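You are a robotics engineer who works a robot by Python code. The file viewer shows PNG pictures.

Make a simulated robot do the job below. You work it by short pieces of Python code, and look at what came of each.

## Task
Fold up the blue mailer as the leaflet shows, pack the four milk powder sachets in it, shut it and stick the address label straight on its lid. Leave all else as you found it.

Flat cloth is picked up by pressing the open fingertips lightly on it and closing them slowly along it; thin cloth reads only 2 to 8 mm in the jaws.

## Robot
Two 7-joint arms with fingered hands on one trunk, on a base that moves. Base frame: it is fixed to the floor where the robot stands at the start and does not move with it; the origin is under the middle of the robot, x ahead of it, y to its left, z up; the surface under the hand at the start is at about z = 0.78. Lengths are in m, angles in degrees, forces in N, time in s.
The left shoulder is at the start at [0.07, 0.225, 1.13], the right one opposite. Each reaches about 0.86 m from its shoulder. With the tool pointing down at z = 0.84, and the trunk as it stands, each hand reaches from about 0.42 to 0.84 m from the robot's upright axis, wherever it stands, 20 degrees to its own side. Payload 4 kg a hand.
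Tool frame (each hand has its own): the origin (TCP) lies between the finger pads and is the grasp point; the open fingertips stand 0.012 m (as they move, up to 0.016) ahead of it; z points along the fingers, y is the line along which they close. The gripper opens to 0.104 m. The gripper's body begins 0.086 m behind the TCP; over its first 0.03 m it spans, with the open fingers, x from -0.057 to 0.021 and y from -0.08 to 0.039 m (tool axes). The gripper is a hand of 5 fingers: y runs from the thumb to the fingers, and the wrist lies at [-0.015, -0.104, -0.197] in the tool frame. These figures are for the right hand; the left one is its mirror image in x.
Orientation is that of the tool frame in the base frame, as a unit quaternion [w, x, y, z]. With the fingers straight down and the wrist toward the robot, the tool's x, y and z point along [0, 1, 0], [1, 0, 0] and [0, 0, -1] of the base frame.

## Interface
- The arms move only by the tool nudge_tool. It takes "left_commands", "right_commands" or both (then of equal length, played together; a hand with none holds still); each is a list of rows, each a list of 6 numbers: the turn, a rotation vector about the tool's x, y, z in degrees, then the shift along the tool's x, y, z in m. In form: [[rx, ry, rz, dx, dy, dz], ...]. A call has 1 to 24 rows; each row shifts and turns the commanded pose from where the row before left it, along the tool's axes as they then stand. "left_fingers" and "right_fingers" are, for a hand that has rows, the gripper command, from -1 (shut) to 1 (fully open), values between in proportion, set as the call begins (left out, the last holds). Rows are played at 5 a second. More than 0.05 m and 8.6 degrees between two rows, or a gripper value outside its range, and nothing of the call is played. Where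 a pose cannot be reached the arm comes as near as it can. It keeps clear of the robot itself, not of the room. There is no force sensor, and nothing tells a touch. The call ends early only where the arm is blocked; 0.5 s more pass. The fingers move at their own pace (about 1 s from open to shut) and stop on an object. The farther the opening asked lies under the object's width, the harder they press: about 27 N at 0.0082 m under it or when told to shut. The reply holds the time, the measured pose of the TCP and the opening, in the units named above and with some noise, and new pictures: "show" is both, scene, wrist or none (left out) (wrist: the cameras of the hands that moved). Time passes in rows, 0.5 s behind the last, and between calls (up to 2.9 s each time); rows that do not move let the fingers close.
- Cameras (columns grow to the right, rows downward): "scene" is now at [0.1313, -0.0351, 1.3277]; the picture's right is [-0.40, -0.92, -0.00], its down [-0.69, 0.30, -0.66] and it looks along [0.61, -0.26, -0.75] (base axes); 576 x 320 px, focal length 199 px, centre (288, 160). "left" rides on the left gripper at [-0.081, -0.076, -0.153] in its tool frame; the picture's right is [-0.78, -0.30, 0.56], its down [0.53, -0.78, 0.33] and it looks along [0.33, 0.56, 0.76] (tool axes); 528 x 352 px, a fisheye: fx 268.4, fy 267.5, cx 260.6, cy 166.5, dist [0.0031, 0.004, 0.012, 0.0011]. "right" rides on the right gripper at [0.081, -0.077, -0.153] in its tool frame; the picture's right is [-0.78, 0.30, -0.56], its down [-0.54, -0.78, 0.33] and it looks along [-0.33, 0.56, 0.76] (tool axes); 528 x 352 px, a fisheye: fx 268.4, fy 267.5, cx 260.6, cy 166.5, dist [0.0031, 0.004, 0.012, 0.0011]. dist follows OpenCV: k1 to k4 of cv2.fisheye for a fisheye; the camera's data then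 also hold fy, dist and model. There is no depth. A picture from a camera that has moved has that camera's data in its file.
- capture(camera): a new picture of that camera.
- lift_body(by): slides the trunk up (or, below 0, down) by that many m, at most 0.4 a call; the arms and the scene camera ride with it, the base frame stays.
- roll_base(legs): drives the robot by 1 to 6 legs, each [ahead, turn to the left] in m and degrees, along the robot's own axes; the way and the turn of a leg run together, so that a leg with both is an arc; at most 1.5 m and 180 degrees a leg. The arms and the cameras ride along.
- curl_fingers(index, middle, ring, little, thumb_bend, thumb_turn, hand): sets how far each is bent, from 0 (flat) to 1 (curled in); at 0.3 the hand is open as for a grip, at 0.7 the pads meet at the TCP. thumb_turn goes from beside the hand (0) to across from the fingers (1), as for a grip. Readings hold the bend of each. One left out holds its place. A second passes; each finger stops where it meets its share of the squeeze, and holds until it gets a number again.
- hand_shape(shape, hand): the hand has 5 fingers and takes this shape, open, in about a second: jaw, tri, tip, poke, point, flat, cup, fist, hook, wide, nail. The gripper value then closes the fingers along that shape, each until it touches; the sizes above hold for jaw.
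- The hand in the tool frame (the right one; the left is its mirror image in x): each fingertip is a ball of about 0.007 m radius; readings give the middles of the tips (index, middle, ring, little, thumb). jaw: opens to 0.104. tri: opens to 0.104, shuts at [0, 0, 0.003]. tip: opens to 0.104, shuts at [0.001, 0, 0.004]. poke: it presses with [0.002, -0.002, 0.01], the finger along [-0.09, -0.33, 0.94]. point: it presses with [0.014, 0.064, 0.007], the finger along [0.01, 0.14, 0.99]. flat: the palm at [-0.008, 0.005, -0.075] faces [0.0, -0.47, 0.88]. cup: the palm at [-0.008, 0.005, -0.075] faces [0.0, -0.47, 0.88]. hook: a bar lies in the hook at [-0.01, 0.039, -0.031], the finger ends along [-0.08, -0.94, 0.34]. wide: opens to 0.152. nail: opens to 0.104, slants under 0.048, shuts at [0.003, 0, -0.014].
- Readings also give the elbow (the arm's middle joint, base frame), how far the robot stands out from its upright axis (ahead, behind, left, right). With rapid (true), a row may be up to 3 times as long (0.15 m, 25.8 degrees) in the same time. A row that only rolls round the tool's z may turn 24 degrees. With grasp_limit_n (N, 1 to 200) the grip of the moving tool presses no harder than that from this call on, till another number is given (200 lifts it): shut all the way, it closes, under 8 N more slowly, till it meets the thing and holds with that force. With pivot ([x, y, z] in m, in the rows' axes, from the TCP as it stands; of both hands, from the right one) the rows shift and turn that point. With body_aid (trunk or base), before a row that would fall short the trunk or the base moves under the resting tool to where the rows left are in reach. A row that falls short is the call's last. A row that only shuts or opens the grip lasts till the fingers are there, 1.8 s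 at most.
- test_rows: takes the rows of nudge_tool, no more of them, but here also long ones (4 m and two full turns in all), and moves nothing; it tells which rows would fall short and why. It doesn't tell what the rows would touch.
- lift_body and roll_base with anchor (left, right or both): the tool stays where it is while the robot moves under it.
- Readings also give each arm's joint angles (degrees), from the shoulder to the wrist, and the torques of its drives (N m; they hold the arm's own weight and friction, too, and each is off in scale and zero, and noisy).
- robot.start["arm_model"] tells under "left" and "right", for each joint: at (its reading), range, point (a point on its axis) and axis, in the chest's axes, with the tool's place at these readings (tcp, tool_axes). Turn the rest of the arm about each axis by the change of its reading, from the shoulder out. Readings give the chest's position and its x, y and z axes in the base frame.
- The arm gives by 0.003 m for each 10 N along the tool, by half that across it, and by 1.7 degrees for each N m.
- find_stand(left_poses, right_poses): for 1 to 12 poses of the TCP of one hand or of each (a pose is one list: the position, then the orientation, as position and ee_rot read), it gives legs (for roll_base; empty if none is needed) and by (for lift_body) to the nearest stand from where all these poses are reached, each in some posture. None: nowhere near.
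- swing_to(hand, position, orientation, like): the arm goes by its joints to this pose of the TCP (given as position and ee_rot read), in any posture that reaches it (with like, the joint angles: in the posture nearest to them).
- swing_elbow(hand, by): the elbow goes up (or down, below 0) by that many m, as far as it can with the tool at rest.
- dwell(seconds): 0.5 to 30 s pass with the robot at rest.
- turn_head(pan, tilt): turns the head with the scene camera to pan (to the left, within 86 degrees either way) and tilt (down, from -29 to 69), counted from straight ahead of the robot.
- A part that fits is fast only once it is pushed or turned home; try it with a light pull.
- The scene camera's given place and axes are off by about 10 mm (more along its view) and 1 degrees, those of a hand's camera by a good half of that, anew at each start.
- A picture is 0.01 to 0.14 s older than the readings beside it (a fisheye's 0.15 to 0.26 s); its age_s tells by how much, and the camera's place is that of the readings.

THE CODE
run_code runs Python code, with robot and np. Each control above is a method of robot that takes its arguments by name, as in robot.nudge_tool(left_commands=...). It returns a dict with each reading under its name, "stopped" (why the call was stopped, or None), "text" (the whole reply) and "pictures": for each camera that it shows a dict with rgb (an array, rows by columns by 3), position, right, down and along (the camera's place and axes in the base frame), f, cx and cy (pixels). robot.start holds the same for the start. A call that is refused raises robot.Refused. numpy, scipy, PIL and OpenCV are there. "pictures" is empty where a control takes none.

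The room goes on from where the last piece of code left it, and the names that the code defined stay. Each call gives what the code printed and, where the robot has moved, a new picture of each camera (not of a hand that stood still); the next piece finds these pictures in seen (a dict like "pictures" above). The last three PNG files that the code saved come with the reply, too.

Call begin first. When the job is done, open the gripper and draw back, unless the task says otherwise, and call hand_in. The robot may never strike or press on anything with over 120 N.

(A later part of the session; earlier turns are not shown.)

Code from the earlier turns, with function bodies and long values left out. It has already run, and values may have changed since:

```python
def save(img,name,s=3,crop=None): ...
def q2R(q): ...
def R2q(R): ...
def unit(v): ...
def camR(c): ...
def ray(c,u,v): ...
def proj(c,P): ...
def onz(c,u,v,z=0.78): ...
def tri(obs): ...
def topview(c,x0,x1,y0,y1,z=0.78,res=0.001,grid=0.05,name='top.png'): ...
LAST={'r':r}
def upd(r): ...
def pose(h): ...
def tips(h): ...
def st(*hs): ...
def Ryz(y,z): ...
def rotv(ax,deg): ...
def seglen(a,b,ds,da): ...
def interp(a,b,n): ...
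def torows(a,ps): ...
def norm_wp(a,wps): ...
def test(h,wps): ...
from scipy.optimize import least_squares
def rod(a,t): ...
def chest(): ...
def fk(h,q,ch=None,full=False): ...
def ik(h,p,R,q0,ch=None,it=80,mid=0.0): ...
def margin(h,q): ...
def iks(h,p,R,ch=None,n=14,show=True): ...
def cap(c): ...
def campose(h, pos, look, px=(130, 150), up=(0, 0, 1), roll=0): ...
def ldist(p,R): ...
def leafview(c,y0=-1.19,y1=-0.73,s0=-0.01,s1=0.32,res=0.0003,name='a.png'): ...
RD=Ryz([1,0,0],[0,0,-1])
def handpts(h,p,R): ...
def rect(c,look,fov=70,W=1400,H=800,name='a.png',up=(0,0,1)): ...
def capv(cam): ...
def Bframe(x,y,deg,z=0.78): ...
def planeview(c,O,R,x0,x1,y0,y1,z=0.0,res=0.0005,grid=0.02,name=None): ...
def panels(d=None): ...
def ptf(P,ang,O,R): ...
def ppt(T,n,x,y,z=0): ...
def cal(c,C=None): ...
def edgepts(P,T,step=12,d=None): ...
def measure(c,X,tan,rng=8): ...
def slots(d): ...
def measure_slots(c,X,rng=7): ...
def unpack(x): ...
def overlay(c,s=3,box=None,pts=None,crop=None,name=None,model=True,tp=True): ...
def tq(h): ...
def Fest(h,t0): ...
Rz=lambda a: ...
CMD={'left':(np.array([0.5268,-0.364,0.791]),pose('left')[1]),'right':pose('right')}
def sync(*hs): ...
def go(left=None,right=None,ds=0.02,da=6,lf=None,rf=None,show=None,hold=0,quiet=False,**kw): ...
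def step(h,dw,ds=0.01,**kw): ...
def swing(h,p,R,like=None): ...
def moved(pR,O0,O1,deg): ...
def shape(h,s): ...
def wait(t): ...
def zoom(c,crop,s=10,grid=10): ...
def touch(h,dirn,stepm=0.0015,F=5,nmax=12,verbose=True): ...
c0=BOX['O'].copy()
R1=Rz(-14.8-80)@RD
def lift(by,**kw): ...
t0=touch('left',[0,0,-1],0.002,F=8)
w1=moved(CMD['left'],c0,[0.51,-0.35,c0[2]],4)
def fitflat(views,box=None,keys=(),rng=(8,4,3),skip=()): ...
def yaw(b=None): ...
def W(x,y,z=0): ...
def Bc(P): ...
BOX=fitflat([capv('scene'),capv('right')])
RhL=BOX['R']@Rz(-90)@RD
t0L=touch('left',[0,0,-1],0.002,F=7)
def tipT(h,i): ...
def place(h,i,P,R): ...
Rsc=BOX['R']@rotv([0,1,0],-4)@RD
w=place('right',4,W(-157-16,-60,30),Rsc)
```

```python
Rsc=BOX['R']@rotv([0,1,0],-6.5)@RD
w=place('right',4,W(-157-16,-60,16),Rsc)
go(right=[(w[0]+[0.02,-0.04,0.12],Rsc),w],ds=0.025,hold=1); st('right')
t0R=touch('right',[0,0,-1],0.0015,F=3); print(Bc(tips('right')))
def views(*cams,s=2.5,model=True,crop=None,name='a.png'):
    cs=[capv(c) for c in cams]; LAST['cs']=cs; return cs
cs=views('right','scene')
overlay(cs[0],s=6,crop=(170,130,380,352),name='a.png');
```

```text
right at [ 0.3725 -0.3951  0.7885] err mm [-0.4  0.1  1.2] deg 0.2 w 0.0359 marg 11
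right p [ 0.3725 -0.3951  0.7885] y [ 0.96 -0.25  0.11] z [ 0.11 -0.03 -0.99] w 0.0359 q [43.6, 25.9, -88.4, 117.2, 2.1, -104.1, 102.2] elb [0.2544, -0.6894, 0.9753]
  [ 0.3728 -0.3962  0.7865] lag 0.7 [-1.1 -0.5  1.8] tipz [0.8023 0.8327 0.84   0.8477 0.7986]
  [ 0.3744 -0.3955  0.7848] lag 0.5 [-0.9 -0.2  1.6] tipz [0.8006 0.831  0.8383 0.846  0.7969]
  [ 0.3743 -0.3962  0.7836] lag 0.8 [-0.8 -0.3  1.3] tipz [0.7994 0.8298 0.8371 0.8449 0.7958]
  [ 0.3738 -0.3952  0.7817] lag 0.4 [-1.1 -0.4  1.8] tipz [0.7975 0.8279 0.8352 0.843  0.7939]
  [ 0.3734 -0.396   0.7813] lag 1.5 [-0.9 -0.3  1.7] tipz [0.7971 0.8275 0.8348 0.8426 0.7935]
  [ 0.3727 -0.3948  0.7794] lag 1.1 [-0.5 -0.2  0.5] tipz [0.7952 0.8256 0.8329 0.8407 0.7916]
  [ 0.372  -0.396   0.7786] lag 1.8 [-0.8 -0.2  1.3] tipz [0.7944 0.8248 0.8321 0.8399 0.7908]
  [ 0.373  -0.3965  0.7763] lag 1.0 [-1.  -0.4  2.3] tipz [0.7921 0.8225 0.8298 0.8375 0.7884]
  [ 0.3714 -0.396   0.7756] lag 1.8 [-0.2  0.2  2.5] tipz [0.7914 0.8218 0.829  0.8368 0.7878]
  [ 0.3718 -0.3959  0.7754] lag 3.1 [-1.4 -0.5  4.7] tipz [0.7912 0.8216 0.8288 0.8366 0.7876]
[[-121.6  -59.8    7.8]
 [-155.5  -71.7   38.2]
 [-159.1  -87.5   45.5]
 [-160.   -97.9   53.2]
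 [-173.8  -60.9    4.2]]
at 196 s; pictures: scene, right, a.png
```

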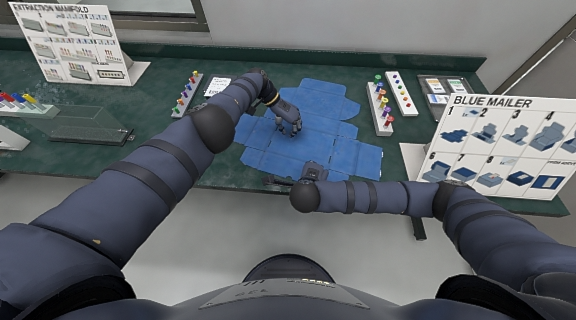

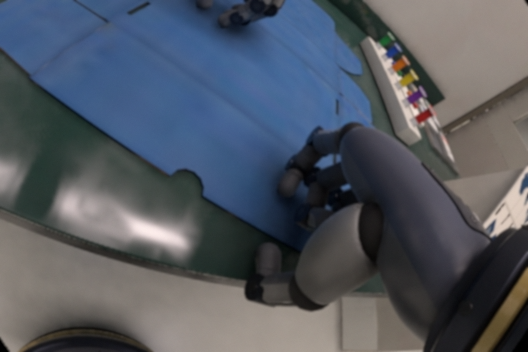

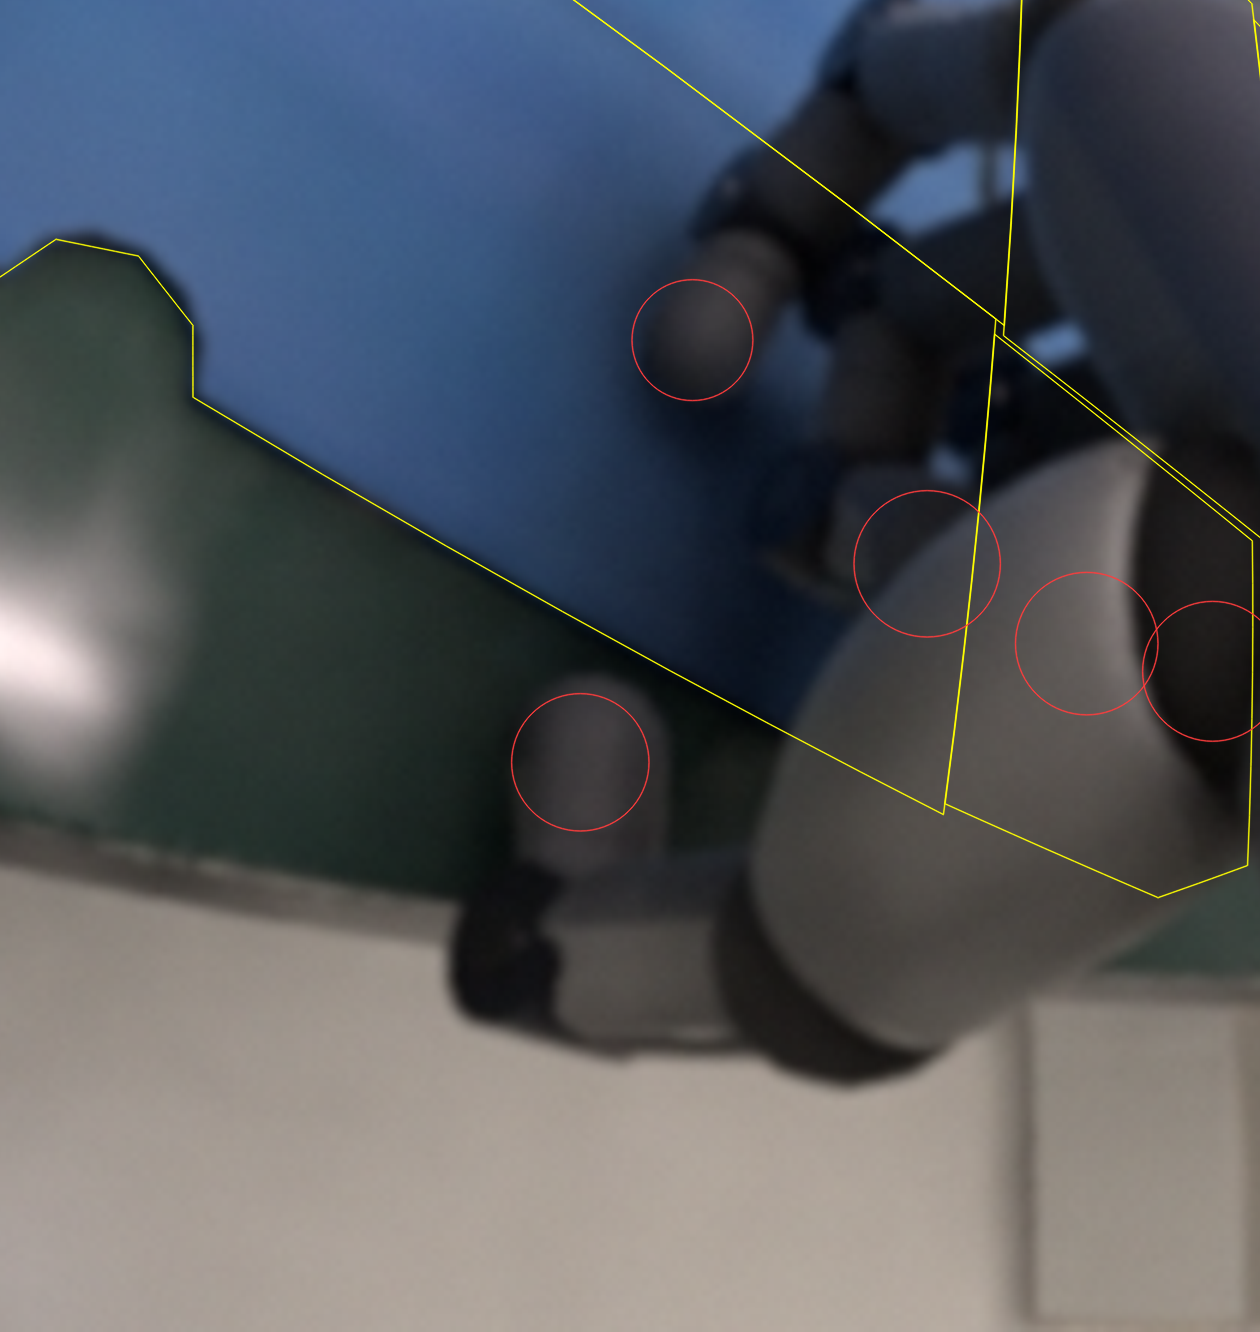

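```python
ex=BOX['R'][:,0]
for i in range(7):
    step('right',ex*0.002,quiet=True); print(Bc(tips('right'))[[0,4]].ravel(),Fest('right',t0R).round(1),Fest('left',t0L).round(1))
cs=views('right','left')
overlay(cs[0],s=6,crop=(170,130,380,352),name='a.png');
```

```text
[-120.3  -59.2    7.5 -172.9  -61.4    4.6] [-1.8 -0.3  4.4] [-0.5 -1.4  6.5]
[-117.9  -59.3    7.7 -170.7  -59.9    4.9] [-3.3  0.3  7.2] [-1.2 -0.8  7.8]
[-116.3  -58.6    8.6 -169.1  -59.2    5.8] [-3.1  0.4  5.9] [-0.5 -1.5  6.7]
[-114.1  -59.1    8.7 -165.5  -60.1    4.8] [-3.1  0.1  6. ] [ 0.  -1.7  5.8]
[-111.8  -58.9    8.4 -163.2  -59.9    4.5] [-2.6  0.6  4.6] [-0.2 -1.1  6.4]
[-108.9  -58.8    8.1 -160.2  -60.5    4.7] [-4.8  0.5  5.7] [ 0.3 -1.1  6.7]
[-108.1  -58.3    7.  -159.4  -60.     3.6] [-5.7  0.8  6.7] [ 0.3 -1.2  5.7]
at 200 s; pictures: scene, right, a.png
```

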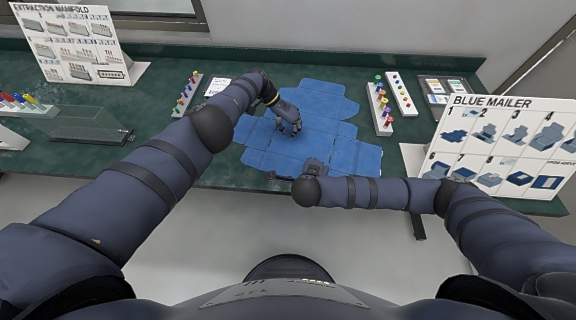

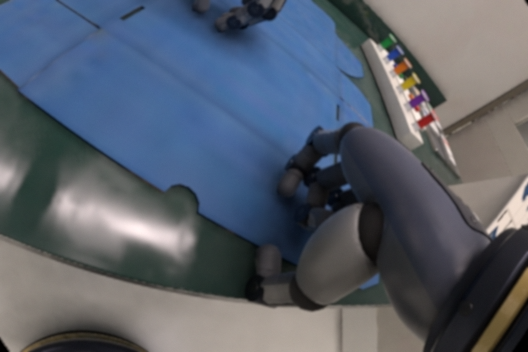

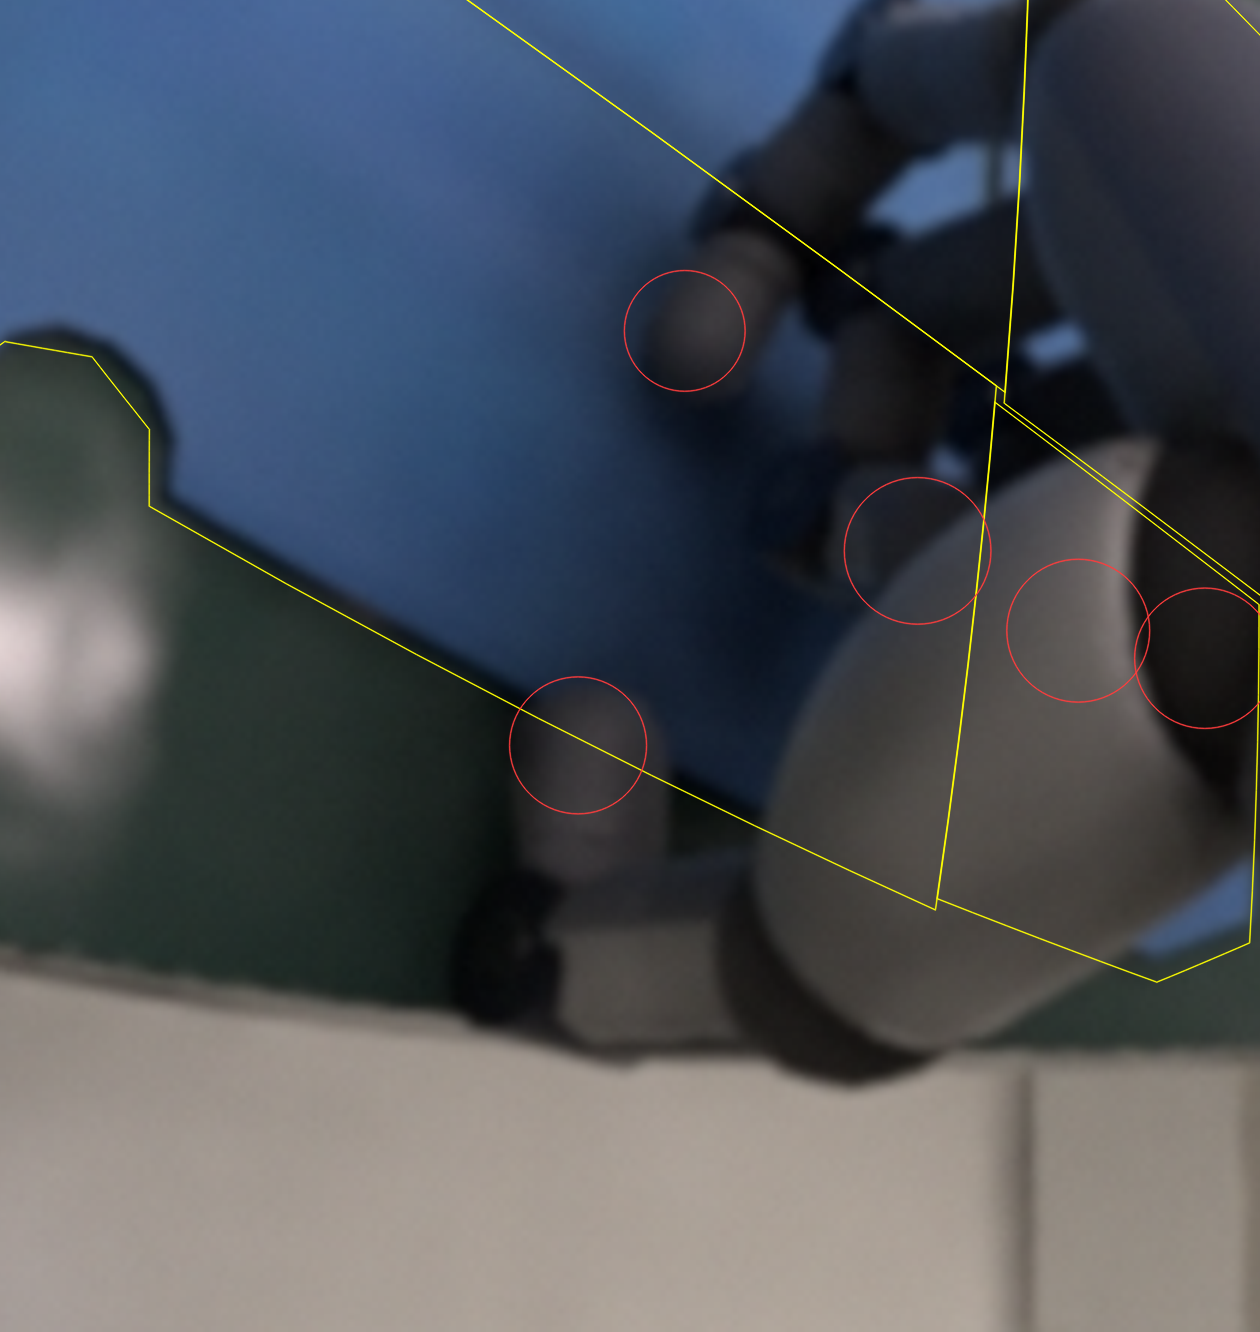

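```python
p0=CMD['right'][0].copy()
go(right=[(p0+ex*dx/1000+[0,0,dz/1000],None) for dx,dz in [(0,3),(0.3,6),(0.8,10),(1.7,15),(3,20),(4.5,25)]],ds=0.005,hold=1)
print(Bc(tips('right'))[[0,4]].ravel(),Fest('right',t0R).round(1))
cs=views('right','left')
overlay(cs[0],s=3,name='a.png');overlay(cs[1],s=3,name='b.png');
```

```text
right at [ 0.3906 -0.4     0.7989] err mm [-0.2 -0.1  1.6] deg 0.1 w 0.0362 marg 12
[-102.4  -59.    31.3 -154.4  -60.3   27.7] [-1.5 -0.1  1. ]
at 202 s; pictures: scene, right, a.png, b.png
```

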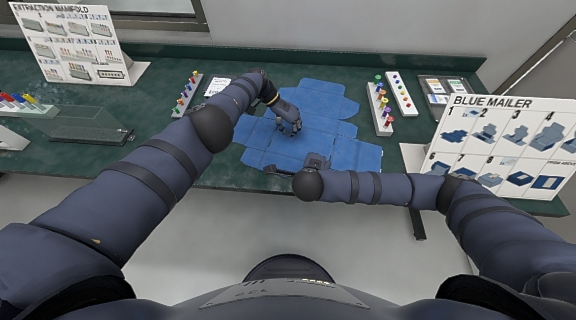

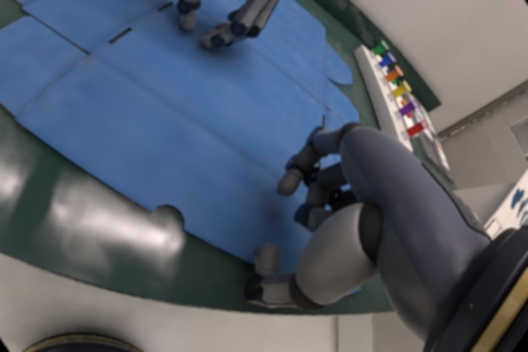

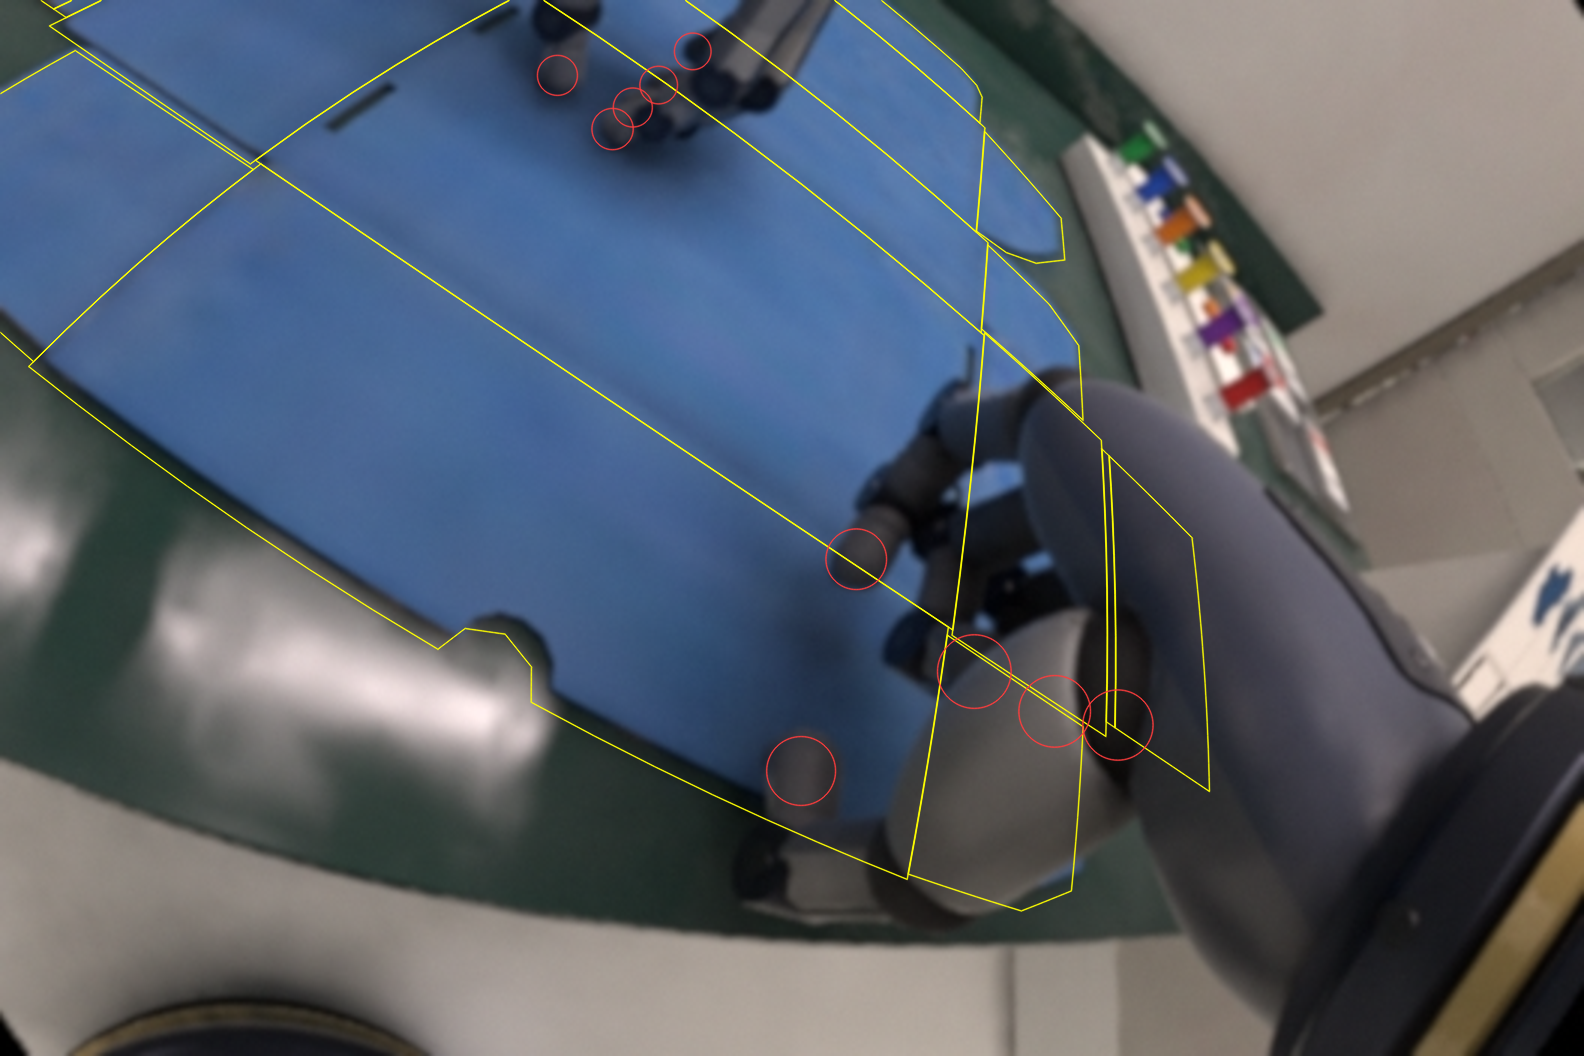

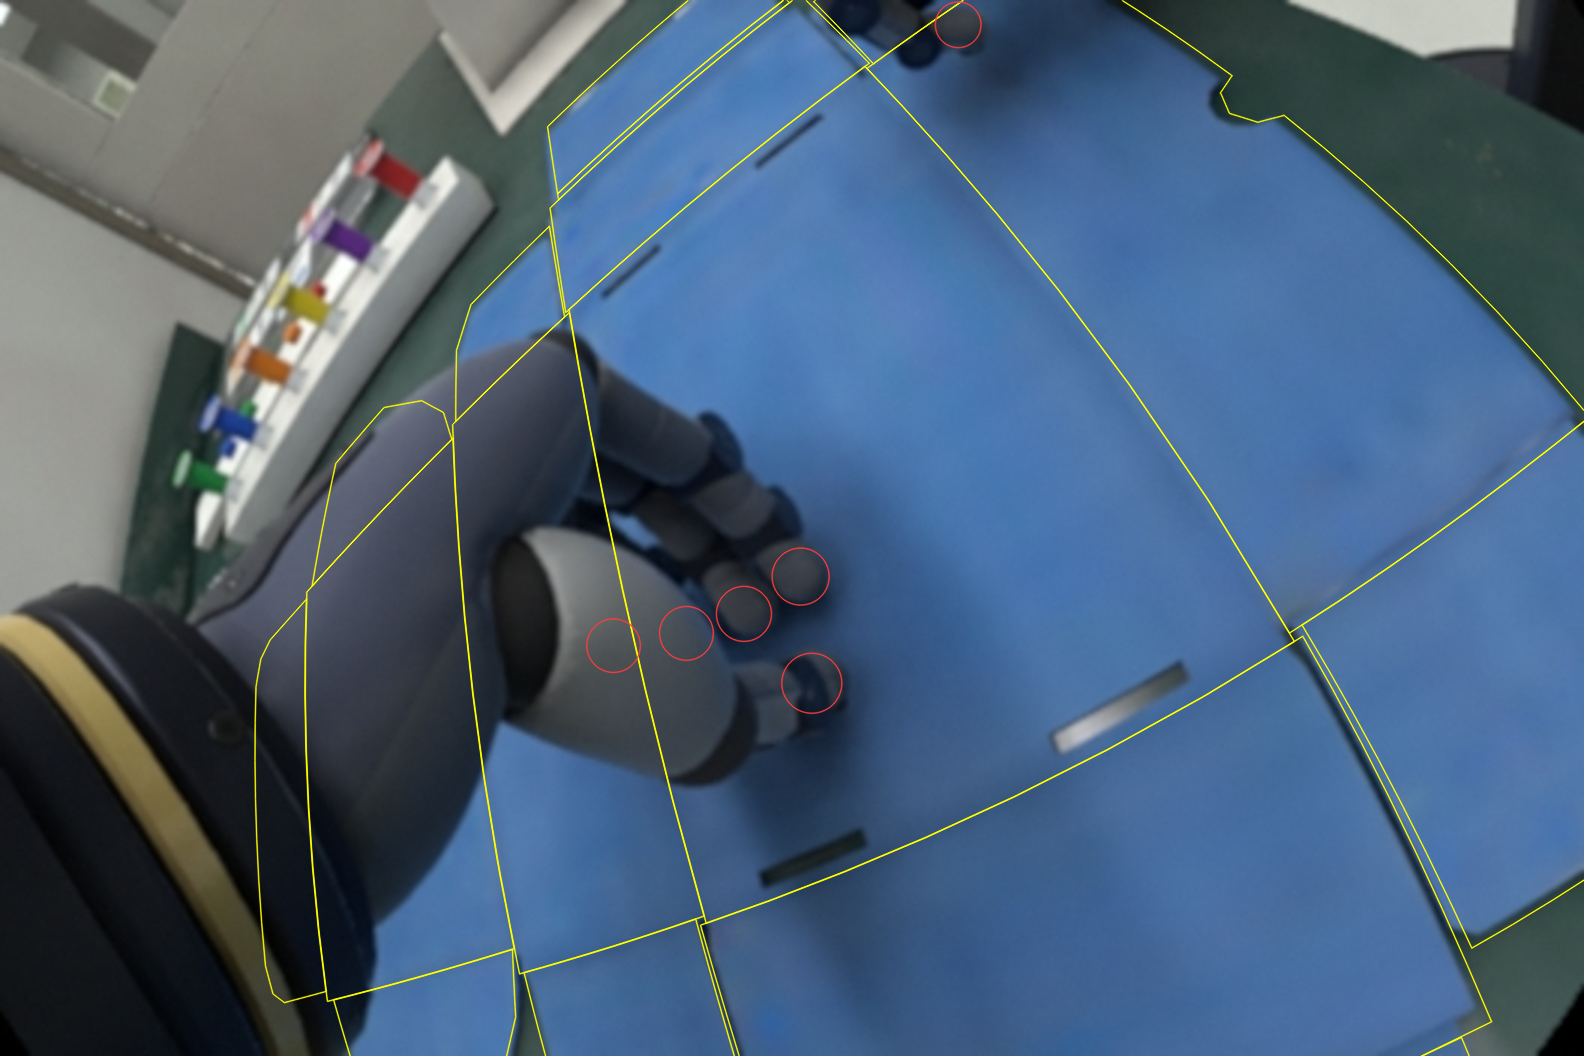

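```python
go(left=[(CMD['left'][0]+[-0.03,0.02,0.12],None),([0.5,-0.12,0.95],RD)],right=[(CMD['right'][0]+[0,0,0.1],None),([0.46,-0.53,0.97],RD)],ds=0.03,hold=1); sync()
shape('left','point'); shape('right','point'); wait(1.5); sync()
cs=views('scene','left','right'); BOX=fitflat(cs)
print(tipT('left',0),tipT('right',0))
wl=place('left',0,W(90,201,14),RD); wr=place('right',0,W(90,-201,14),RD)
print(test('left',[(wl[0]+[0,0,0.06],RD),wl,(wl[0]+[-0.14,0.12,-0.006],RD)])); print(test('right',[(wr[0]+[0,0,0.06],RD),wr,(wr[0]+[-0.04,0.1,-0.006],RD)]))
overlay(cs[0],s=5,crop=(180,60,420,230),name='a.png');
```

```text
left at [ 0.495  -0.1189  0.9538] err mm [-5.   1.1  3.8] deg 0.7 w 0.014 marg 31
right at [ 0.4607 -0.5289  0.9704] err mm [0.7 1.1 0.4] deg 0.3 w 0.0362 marg 18
fit [ 0.532  -0.3726  0.7834] yaw -14.0 {} n [118, 59, 98] med 0.29
[-0.0143  0.0623 -0.0002] [0.0143 0.0624 0.0003]
every row is in reach
left fingertips at the last pose, as now bent (base frame): [[0.529, -0.079, 0.79], [0.458, -0.055, 0.848], [0.455, -0.04, 0.854], [0.455, -0.028, 0.858], [0.497, -0.083, 0.817]]
every row is in reach
right fingertips at the last pose, as now bent (base frame): [[0.531, -0.491, 0.792], [0.461, -0.514, 0.849], [0.458, -0.53, 0.855], [0.458, -0.542, 0.859], [0.499, -0.487, 0.819]]
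at 212 s; pictures: scene, right, left, a.png
```

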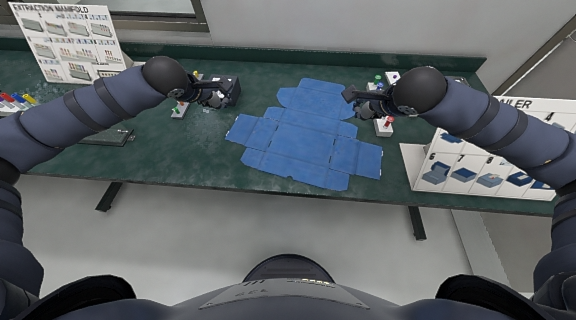

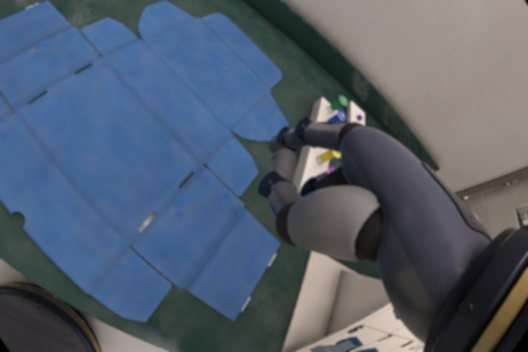

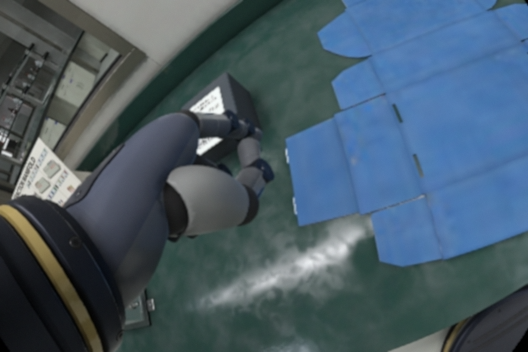

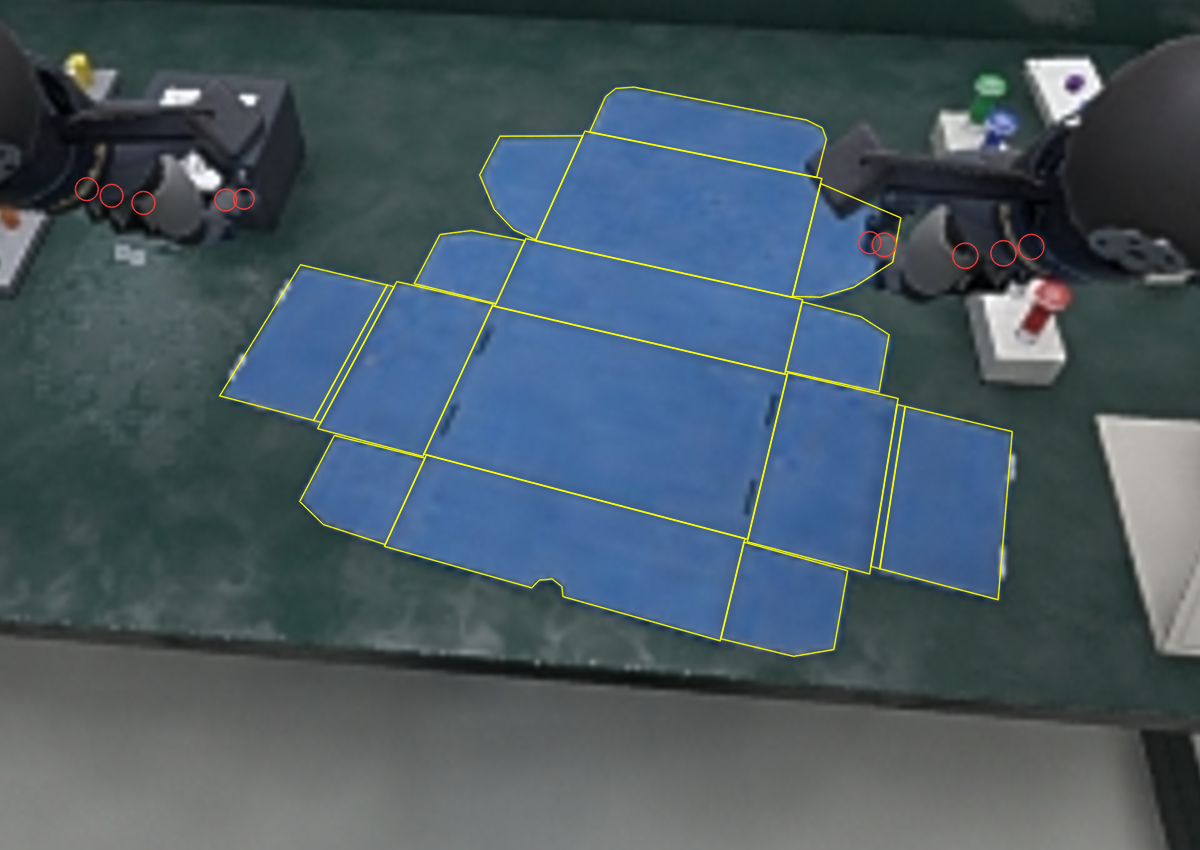

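```python
go(left=[(wl[0]+[0,0,0.06],RD),wl],right=[(wr[0]+[0,0,0.06],RD),wr],hold=1)
print(Bc(tips('left')[0]),Bc(tips('right')[0]))
t0L=touch('left',[0,0,-1],0.0015,F=2.5); t0R=touch('right',[0,0,-1],0.0015,F=2.5)
print(Bc(tips('left')[0]),Bc(tips('right')[0]))
cs=views('left','right'); overlay(cs[0],s=2.5,name='a.png');overlay(cs[1],s=2.5,name='b.png');
```

```text
left at [ 0.6054 -0.1844  0.7972] err mm [-0.3  0.6  0. ] deg 0.1 w 0.0 marg 50
right at [ 0.5088 -0.604   0.7968] err mm [ 0.6 -0.3 -0.9] deg 0.3 w 0.0959 marg 40
[ 89.6 201.6  13.9] [  90.5 -201.    12.8]
  [ 0.6061 -0.1849  0.7948] lag -0.9 [ 0.1 -0.5  0.1] tipz [0.7949 0.8521 0.8582 0.8623 0.8218]
  [ 0.6055 -0.1841  0.7931] lag -1.1 [-1.8  0.4  2.1] tipz [0.7932 0.8504 0.8565 0.8606 0.8201]
  [ 0.6073 -0.1845  0.7927] lag 0.0 [-1.7  0.1  1.7] tipz [0.7928 0.85   0.8561 0.8602 0.8197]
  [ 0.6076 -0.1851  0.7899] lag -1.3 [-0.5 -0.7  1.2] tipz [0.79   0.8472 0.8533 0.8574 0.8169]
  [ 0.6072 -0.1844  0.7896] lag -0.1 [-1.9  0.3  1.9] tipz [0.7897 0.8469 0.853  0.8571 0.8166]
  [ 0.6075 -0.1844  0.7865] lag -1.7 [-0.4 -0.2  0.9] tipz [0.7866 0.8438 0.8499 0.854  0.8135]
  [ 0.6065 -0.1836  0.7866] lag -0.1 [-1.4  0.4  2.7] tipz [0.7868 0.8439 0.85   0.854  0.8137]
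  [ 0.5095 -0.6045  0.7961] lag -0.1 [ 0.2 -0.1 -0. ] tipz [0.7955 0.8534 0.8587 0.8632 0.8228]
  [ 0.5086 -0.6053  0.7945] lag -0.2 [ 0.5 -0.1 -0.2] tipz [0.7939 0.8518 0.8571 0.8616 0.8212]
  [ 0.508  -0.6041  0.7945] lag 1.3 [-0.8 -0.3  0.9] tipz [0.7939 0.8518 0.8571 0.8616 0.8212]
  [ 0.5091 -0.6055  0.7919] lag 0.2 [-0.8 -0.2  0.8] tipz [0.7913 0.8492 0.8545 0.859  0.8186]
  [ 0.507  -0.6045  0.7908] lag 0.6 [-0.5 -0.3  0.6] tipz [0.7902 0.8481 0.8534 0.8579 0.8175]
  [ 0.5079 -0.6041  0.788 ] lag -0.7 [ 0.2 -0.1 -0.2] tipz [0.7874 0.8453 0.8506 0.8551 0.8147]
  [ 0.5095 -0.6054  0.7875] lag 0.3 [-0.2 -0.3  0.4] tipz [0.7869 0.8448 0.8501 0.8546 0.8142]
  [ 0.509  -0.6041  0.7857] lag 0.0 [-0.  -0.1  0.4] tipz [0.7851 0.843  0.8483 0.8528 0.8124]
  [ 0.5096 -0.6053  0.7846] lag 0.4 [0.2 0.2 1.4] tipz [0.7843 0.8419 0.8471 0.8516 0.8115]
  [ 0.5086 -0.6052  0.7844] lag 1.7 [-0.3  0.3  2.8] tipz [0.7853 0.8417 0.8468 0.8513 0.8115]
[ 91.9 201.2   2.9] [  93.1 -203.4    1.9]
at 225 s; pictures: scene, right, left, a.png, b.png
```

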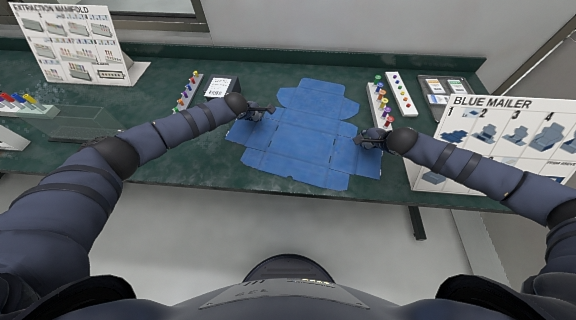

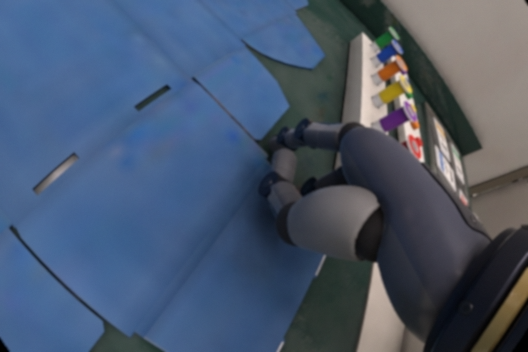

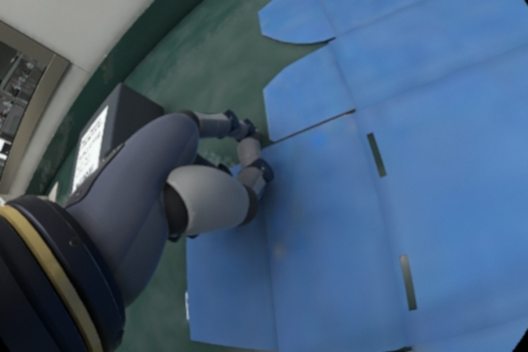

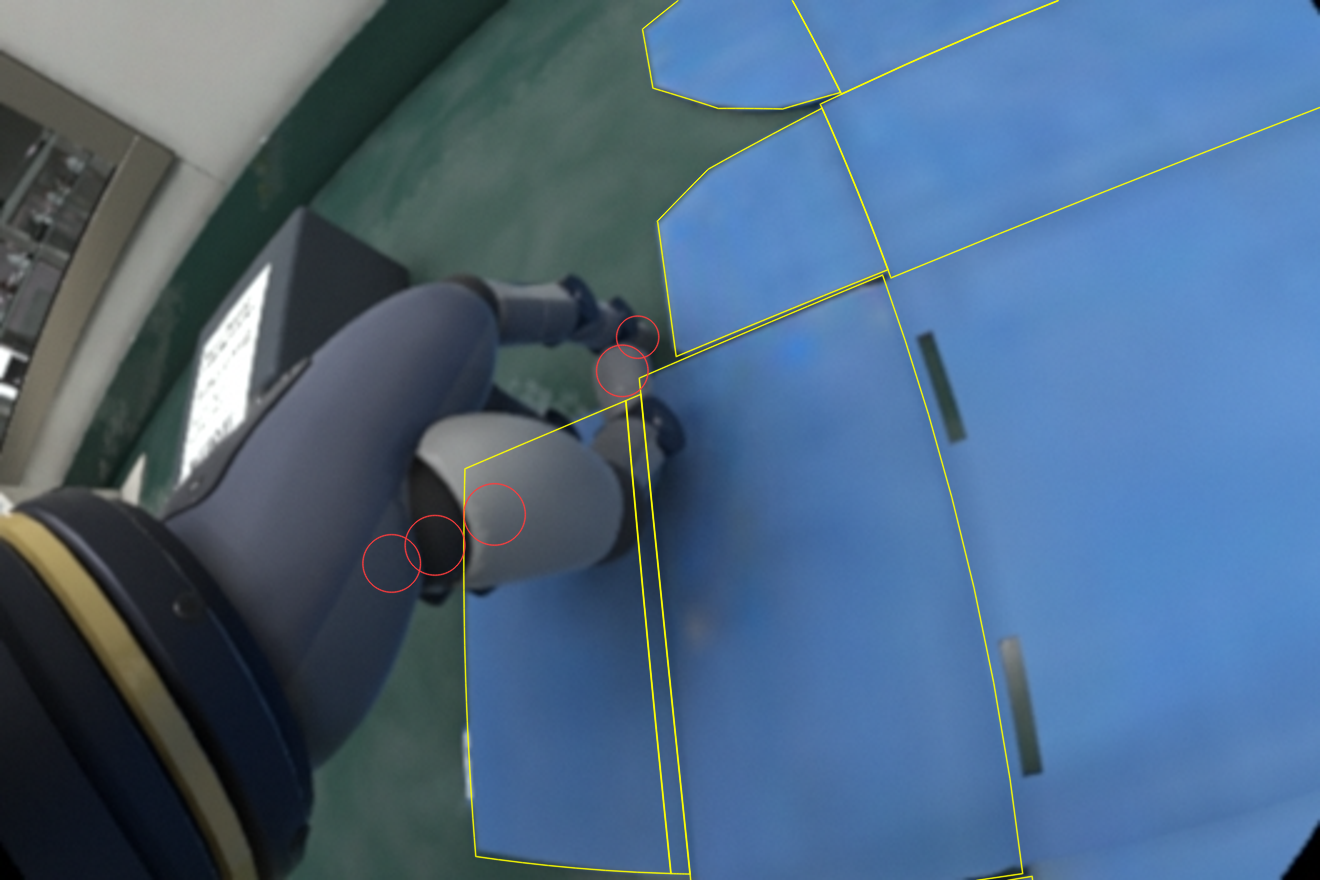

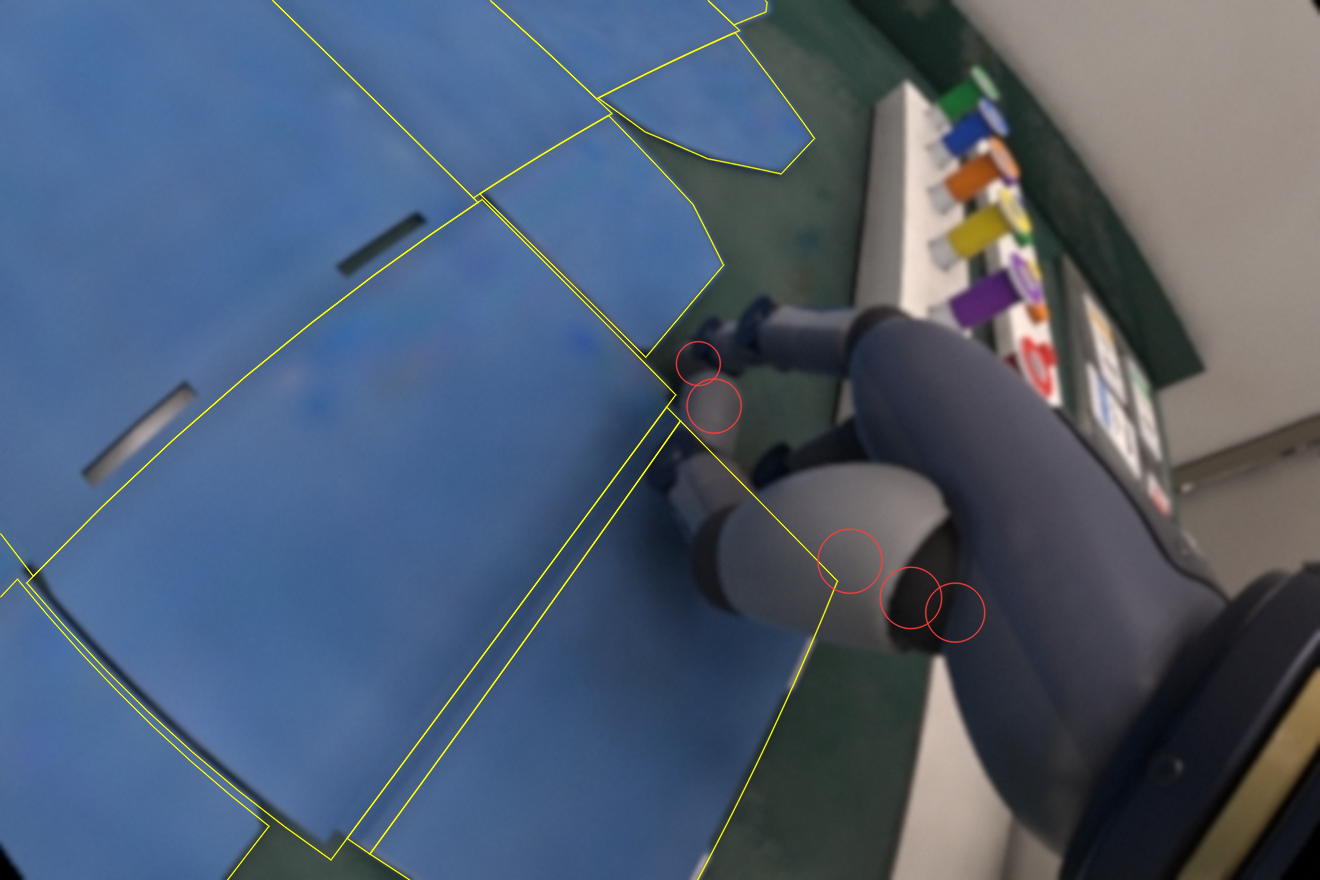

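```python
ZT=0.780
zl=CMD['left'][0][2]-0.001; zr=CMD['right'][0][2]
def corner_wps(O,deg):
    Rb=Rz(deg); a=place('left',0,np.r_[O[:2],0]+Rb@[0.085,0.1975,0],RD); b=place('right',0,np.r_[O[:2],0]+Rb@[0.085,-0.1965,0],RD)
    a[0][2]=zl; b[0][2]=zr; return a,b
Oa=BOX['O'].copy(); ya=yaw(); Ob=np.array([0.43,-0.29,Oa[2]])
ws=[corner_wps(Oa+(Ob-Oa)*t,ya*(1-t)) for t in (0,0.17,0.33)]
go(left=[w[0] for w in ws],right=[w[1] for w in ws],ds=0.006,hold=1)
BOX=dict(O=Oa+(Ob-Oa)*0.33,R=Rz(ya*0.67),ang={}); print(BOX['O'],yaw())
cs=views('scene','left','right'); overlay(cs[0],s=5,crop=(180,60,420,230),name='a.png'); BOX=fitflat(cs)
```

```text
left at [ 0.5526 -0.1505  0.7858] err mm [ 0.3 -0.9  0.1] deg 0.2 w 0.096 marg 57
right at [ 0.4879 -0.5673  0.784 ] err mm [ 2.2 -1.1  1.3] deg 1.0 w 0.0 marg 36
[ 0.4983 -0.3453  0.7834] -9.388863620483473
fit [ 0.4978 -0.3492  0.7834] yaw -9.4 {} n [109, 25, 21] med 0.20
at 228 s; pictures: scene, right, left, a.png
```

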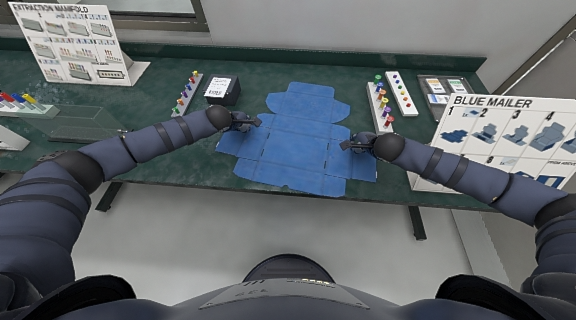

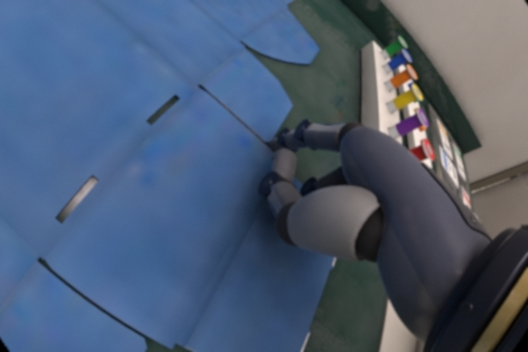

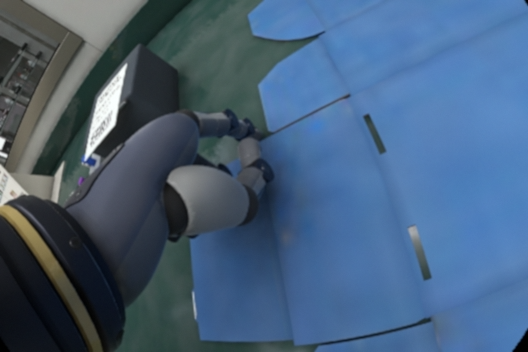

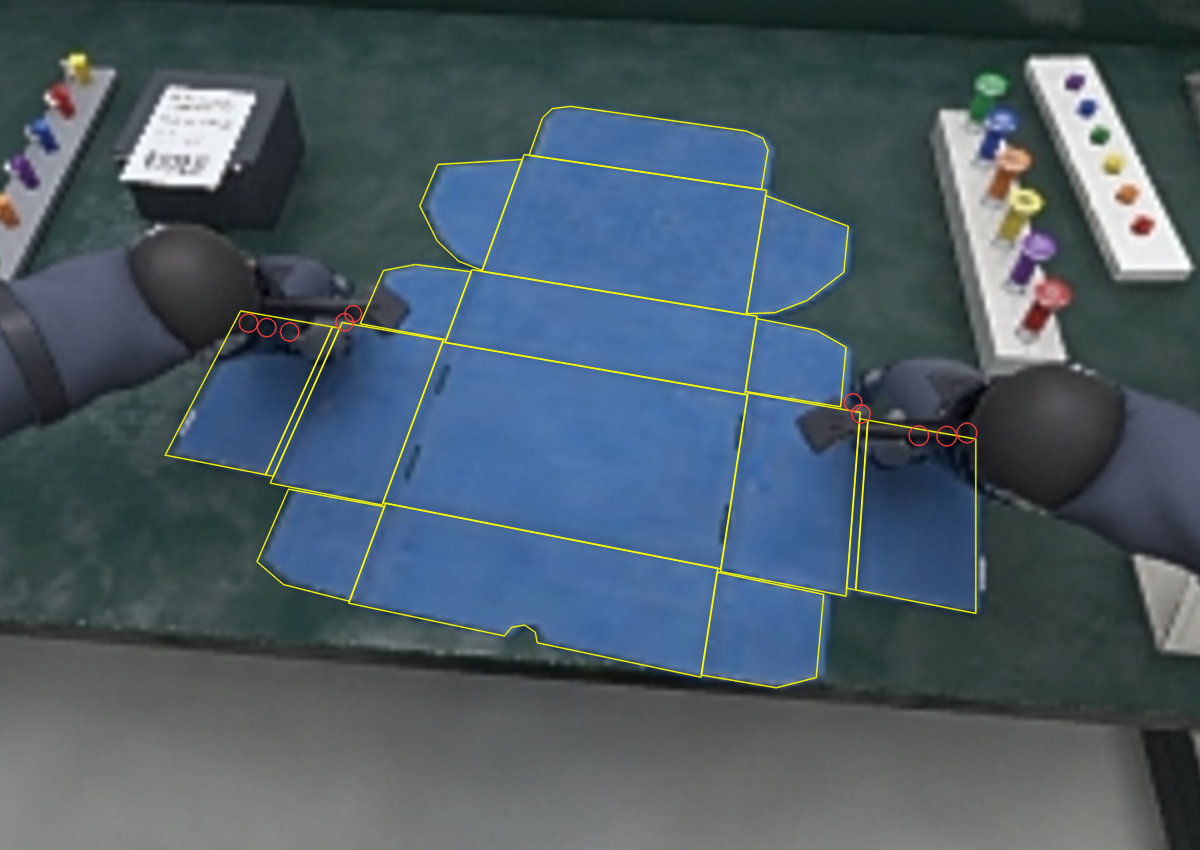

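```python
ws=[corner_wps(Oa+(Ob-Oa)*t,ya*(1-t)) for t in (0.5,0.67,0.83,1.0)]
go(left=[w[0] for w in ws],right=[w[1] for w in ws],ds=0.006,hold=1)
go(left=[(CMD['left'][0]+[0.003,0.003,0.0],None),(CMD['left'][0]+[0.003,0.003,0.03],None),(CMD['left'][0]+[0,0.03,0.16],None)],right=[(CMD['right'][0]+[0.003,-0.003,0],None),(CMD['right'][0]+[0.003,-0.003,0.03],None),(CMD['right'][0]+[0,-0.03,0.16],None)],hold=1)
BOX=dict(O=Ob+[0,-0.004,0],R=Rz(0),ang={})
cs=views('scene','left','right'); BOX=fitflat(cs,keys=['F']); overlay(cs[0],s=5,crop=(160,60,400,230),name='a.png'); st()
```

```text
left at [ 0.4515 -0.0789  0.7865] err mm [ 0.4 -0.9  0.8] deg 0.1 w 0.096 marg 36
right at [ 0.4533 -0.5001  0.785 ] err mm [ 1.1 -0.1  2.3] deg 0.7 w 0.096 marg 31
left at [ 0.4522 -0.0491  0.9451] err mm [ 1.1 -1.1 -0.6] deg 0.1 w 0.0 marg 25
right at [ 0.452  -0.5324  0.9434] err mm [-0.2 -2.4  0.7] deg 0.2 w 0.096 marg 16
fit [ 0.4308 -0.293   0.7834] yaw 0.4 {'F': -1.2} n [135, 60, 55] med 0.33
left p [ 0.4522 -0.0491  0.9451] y [1. 0. 0.] z [ 0.  0. -1.] w 0.0 q [65.3, 67.2, -71.9, 119.0, 51.0, -65.8, 52.6] elb [0.1203, 0.1782, 1.145]
right p [ 0.452  -0.5324  0.9434] y [ 1. -0.  0.] z [ 0. -0. -1.] w 0.096 q [53.8, 55.4, -60.5, 127.8, 38.9, -86.7, 67.5] elb [0.2222, -0.8266, 1.0888]
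at 236 s; pictures: scene, right, left, a.png
```

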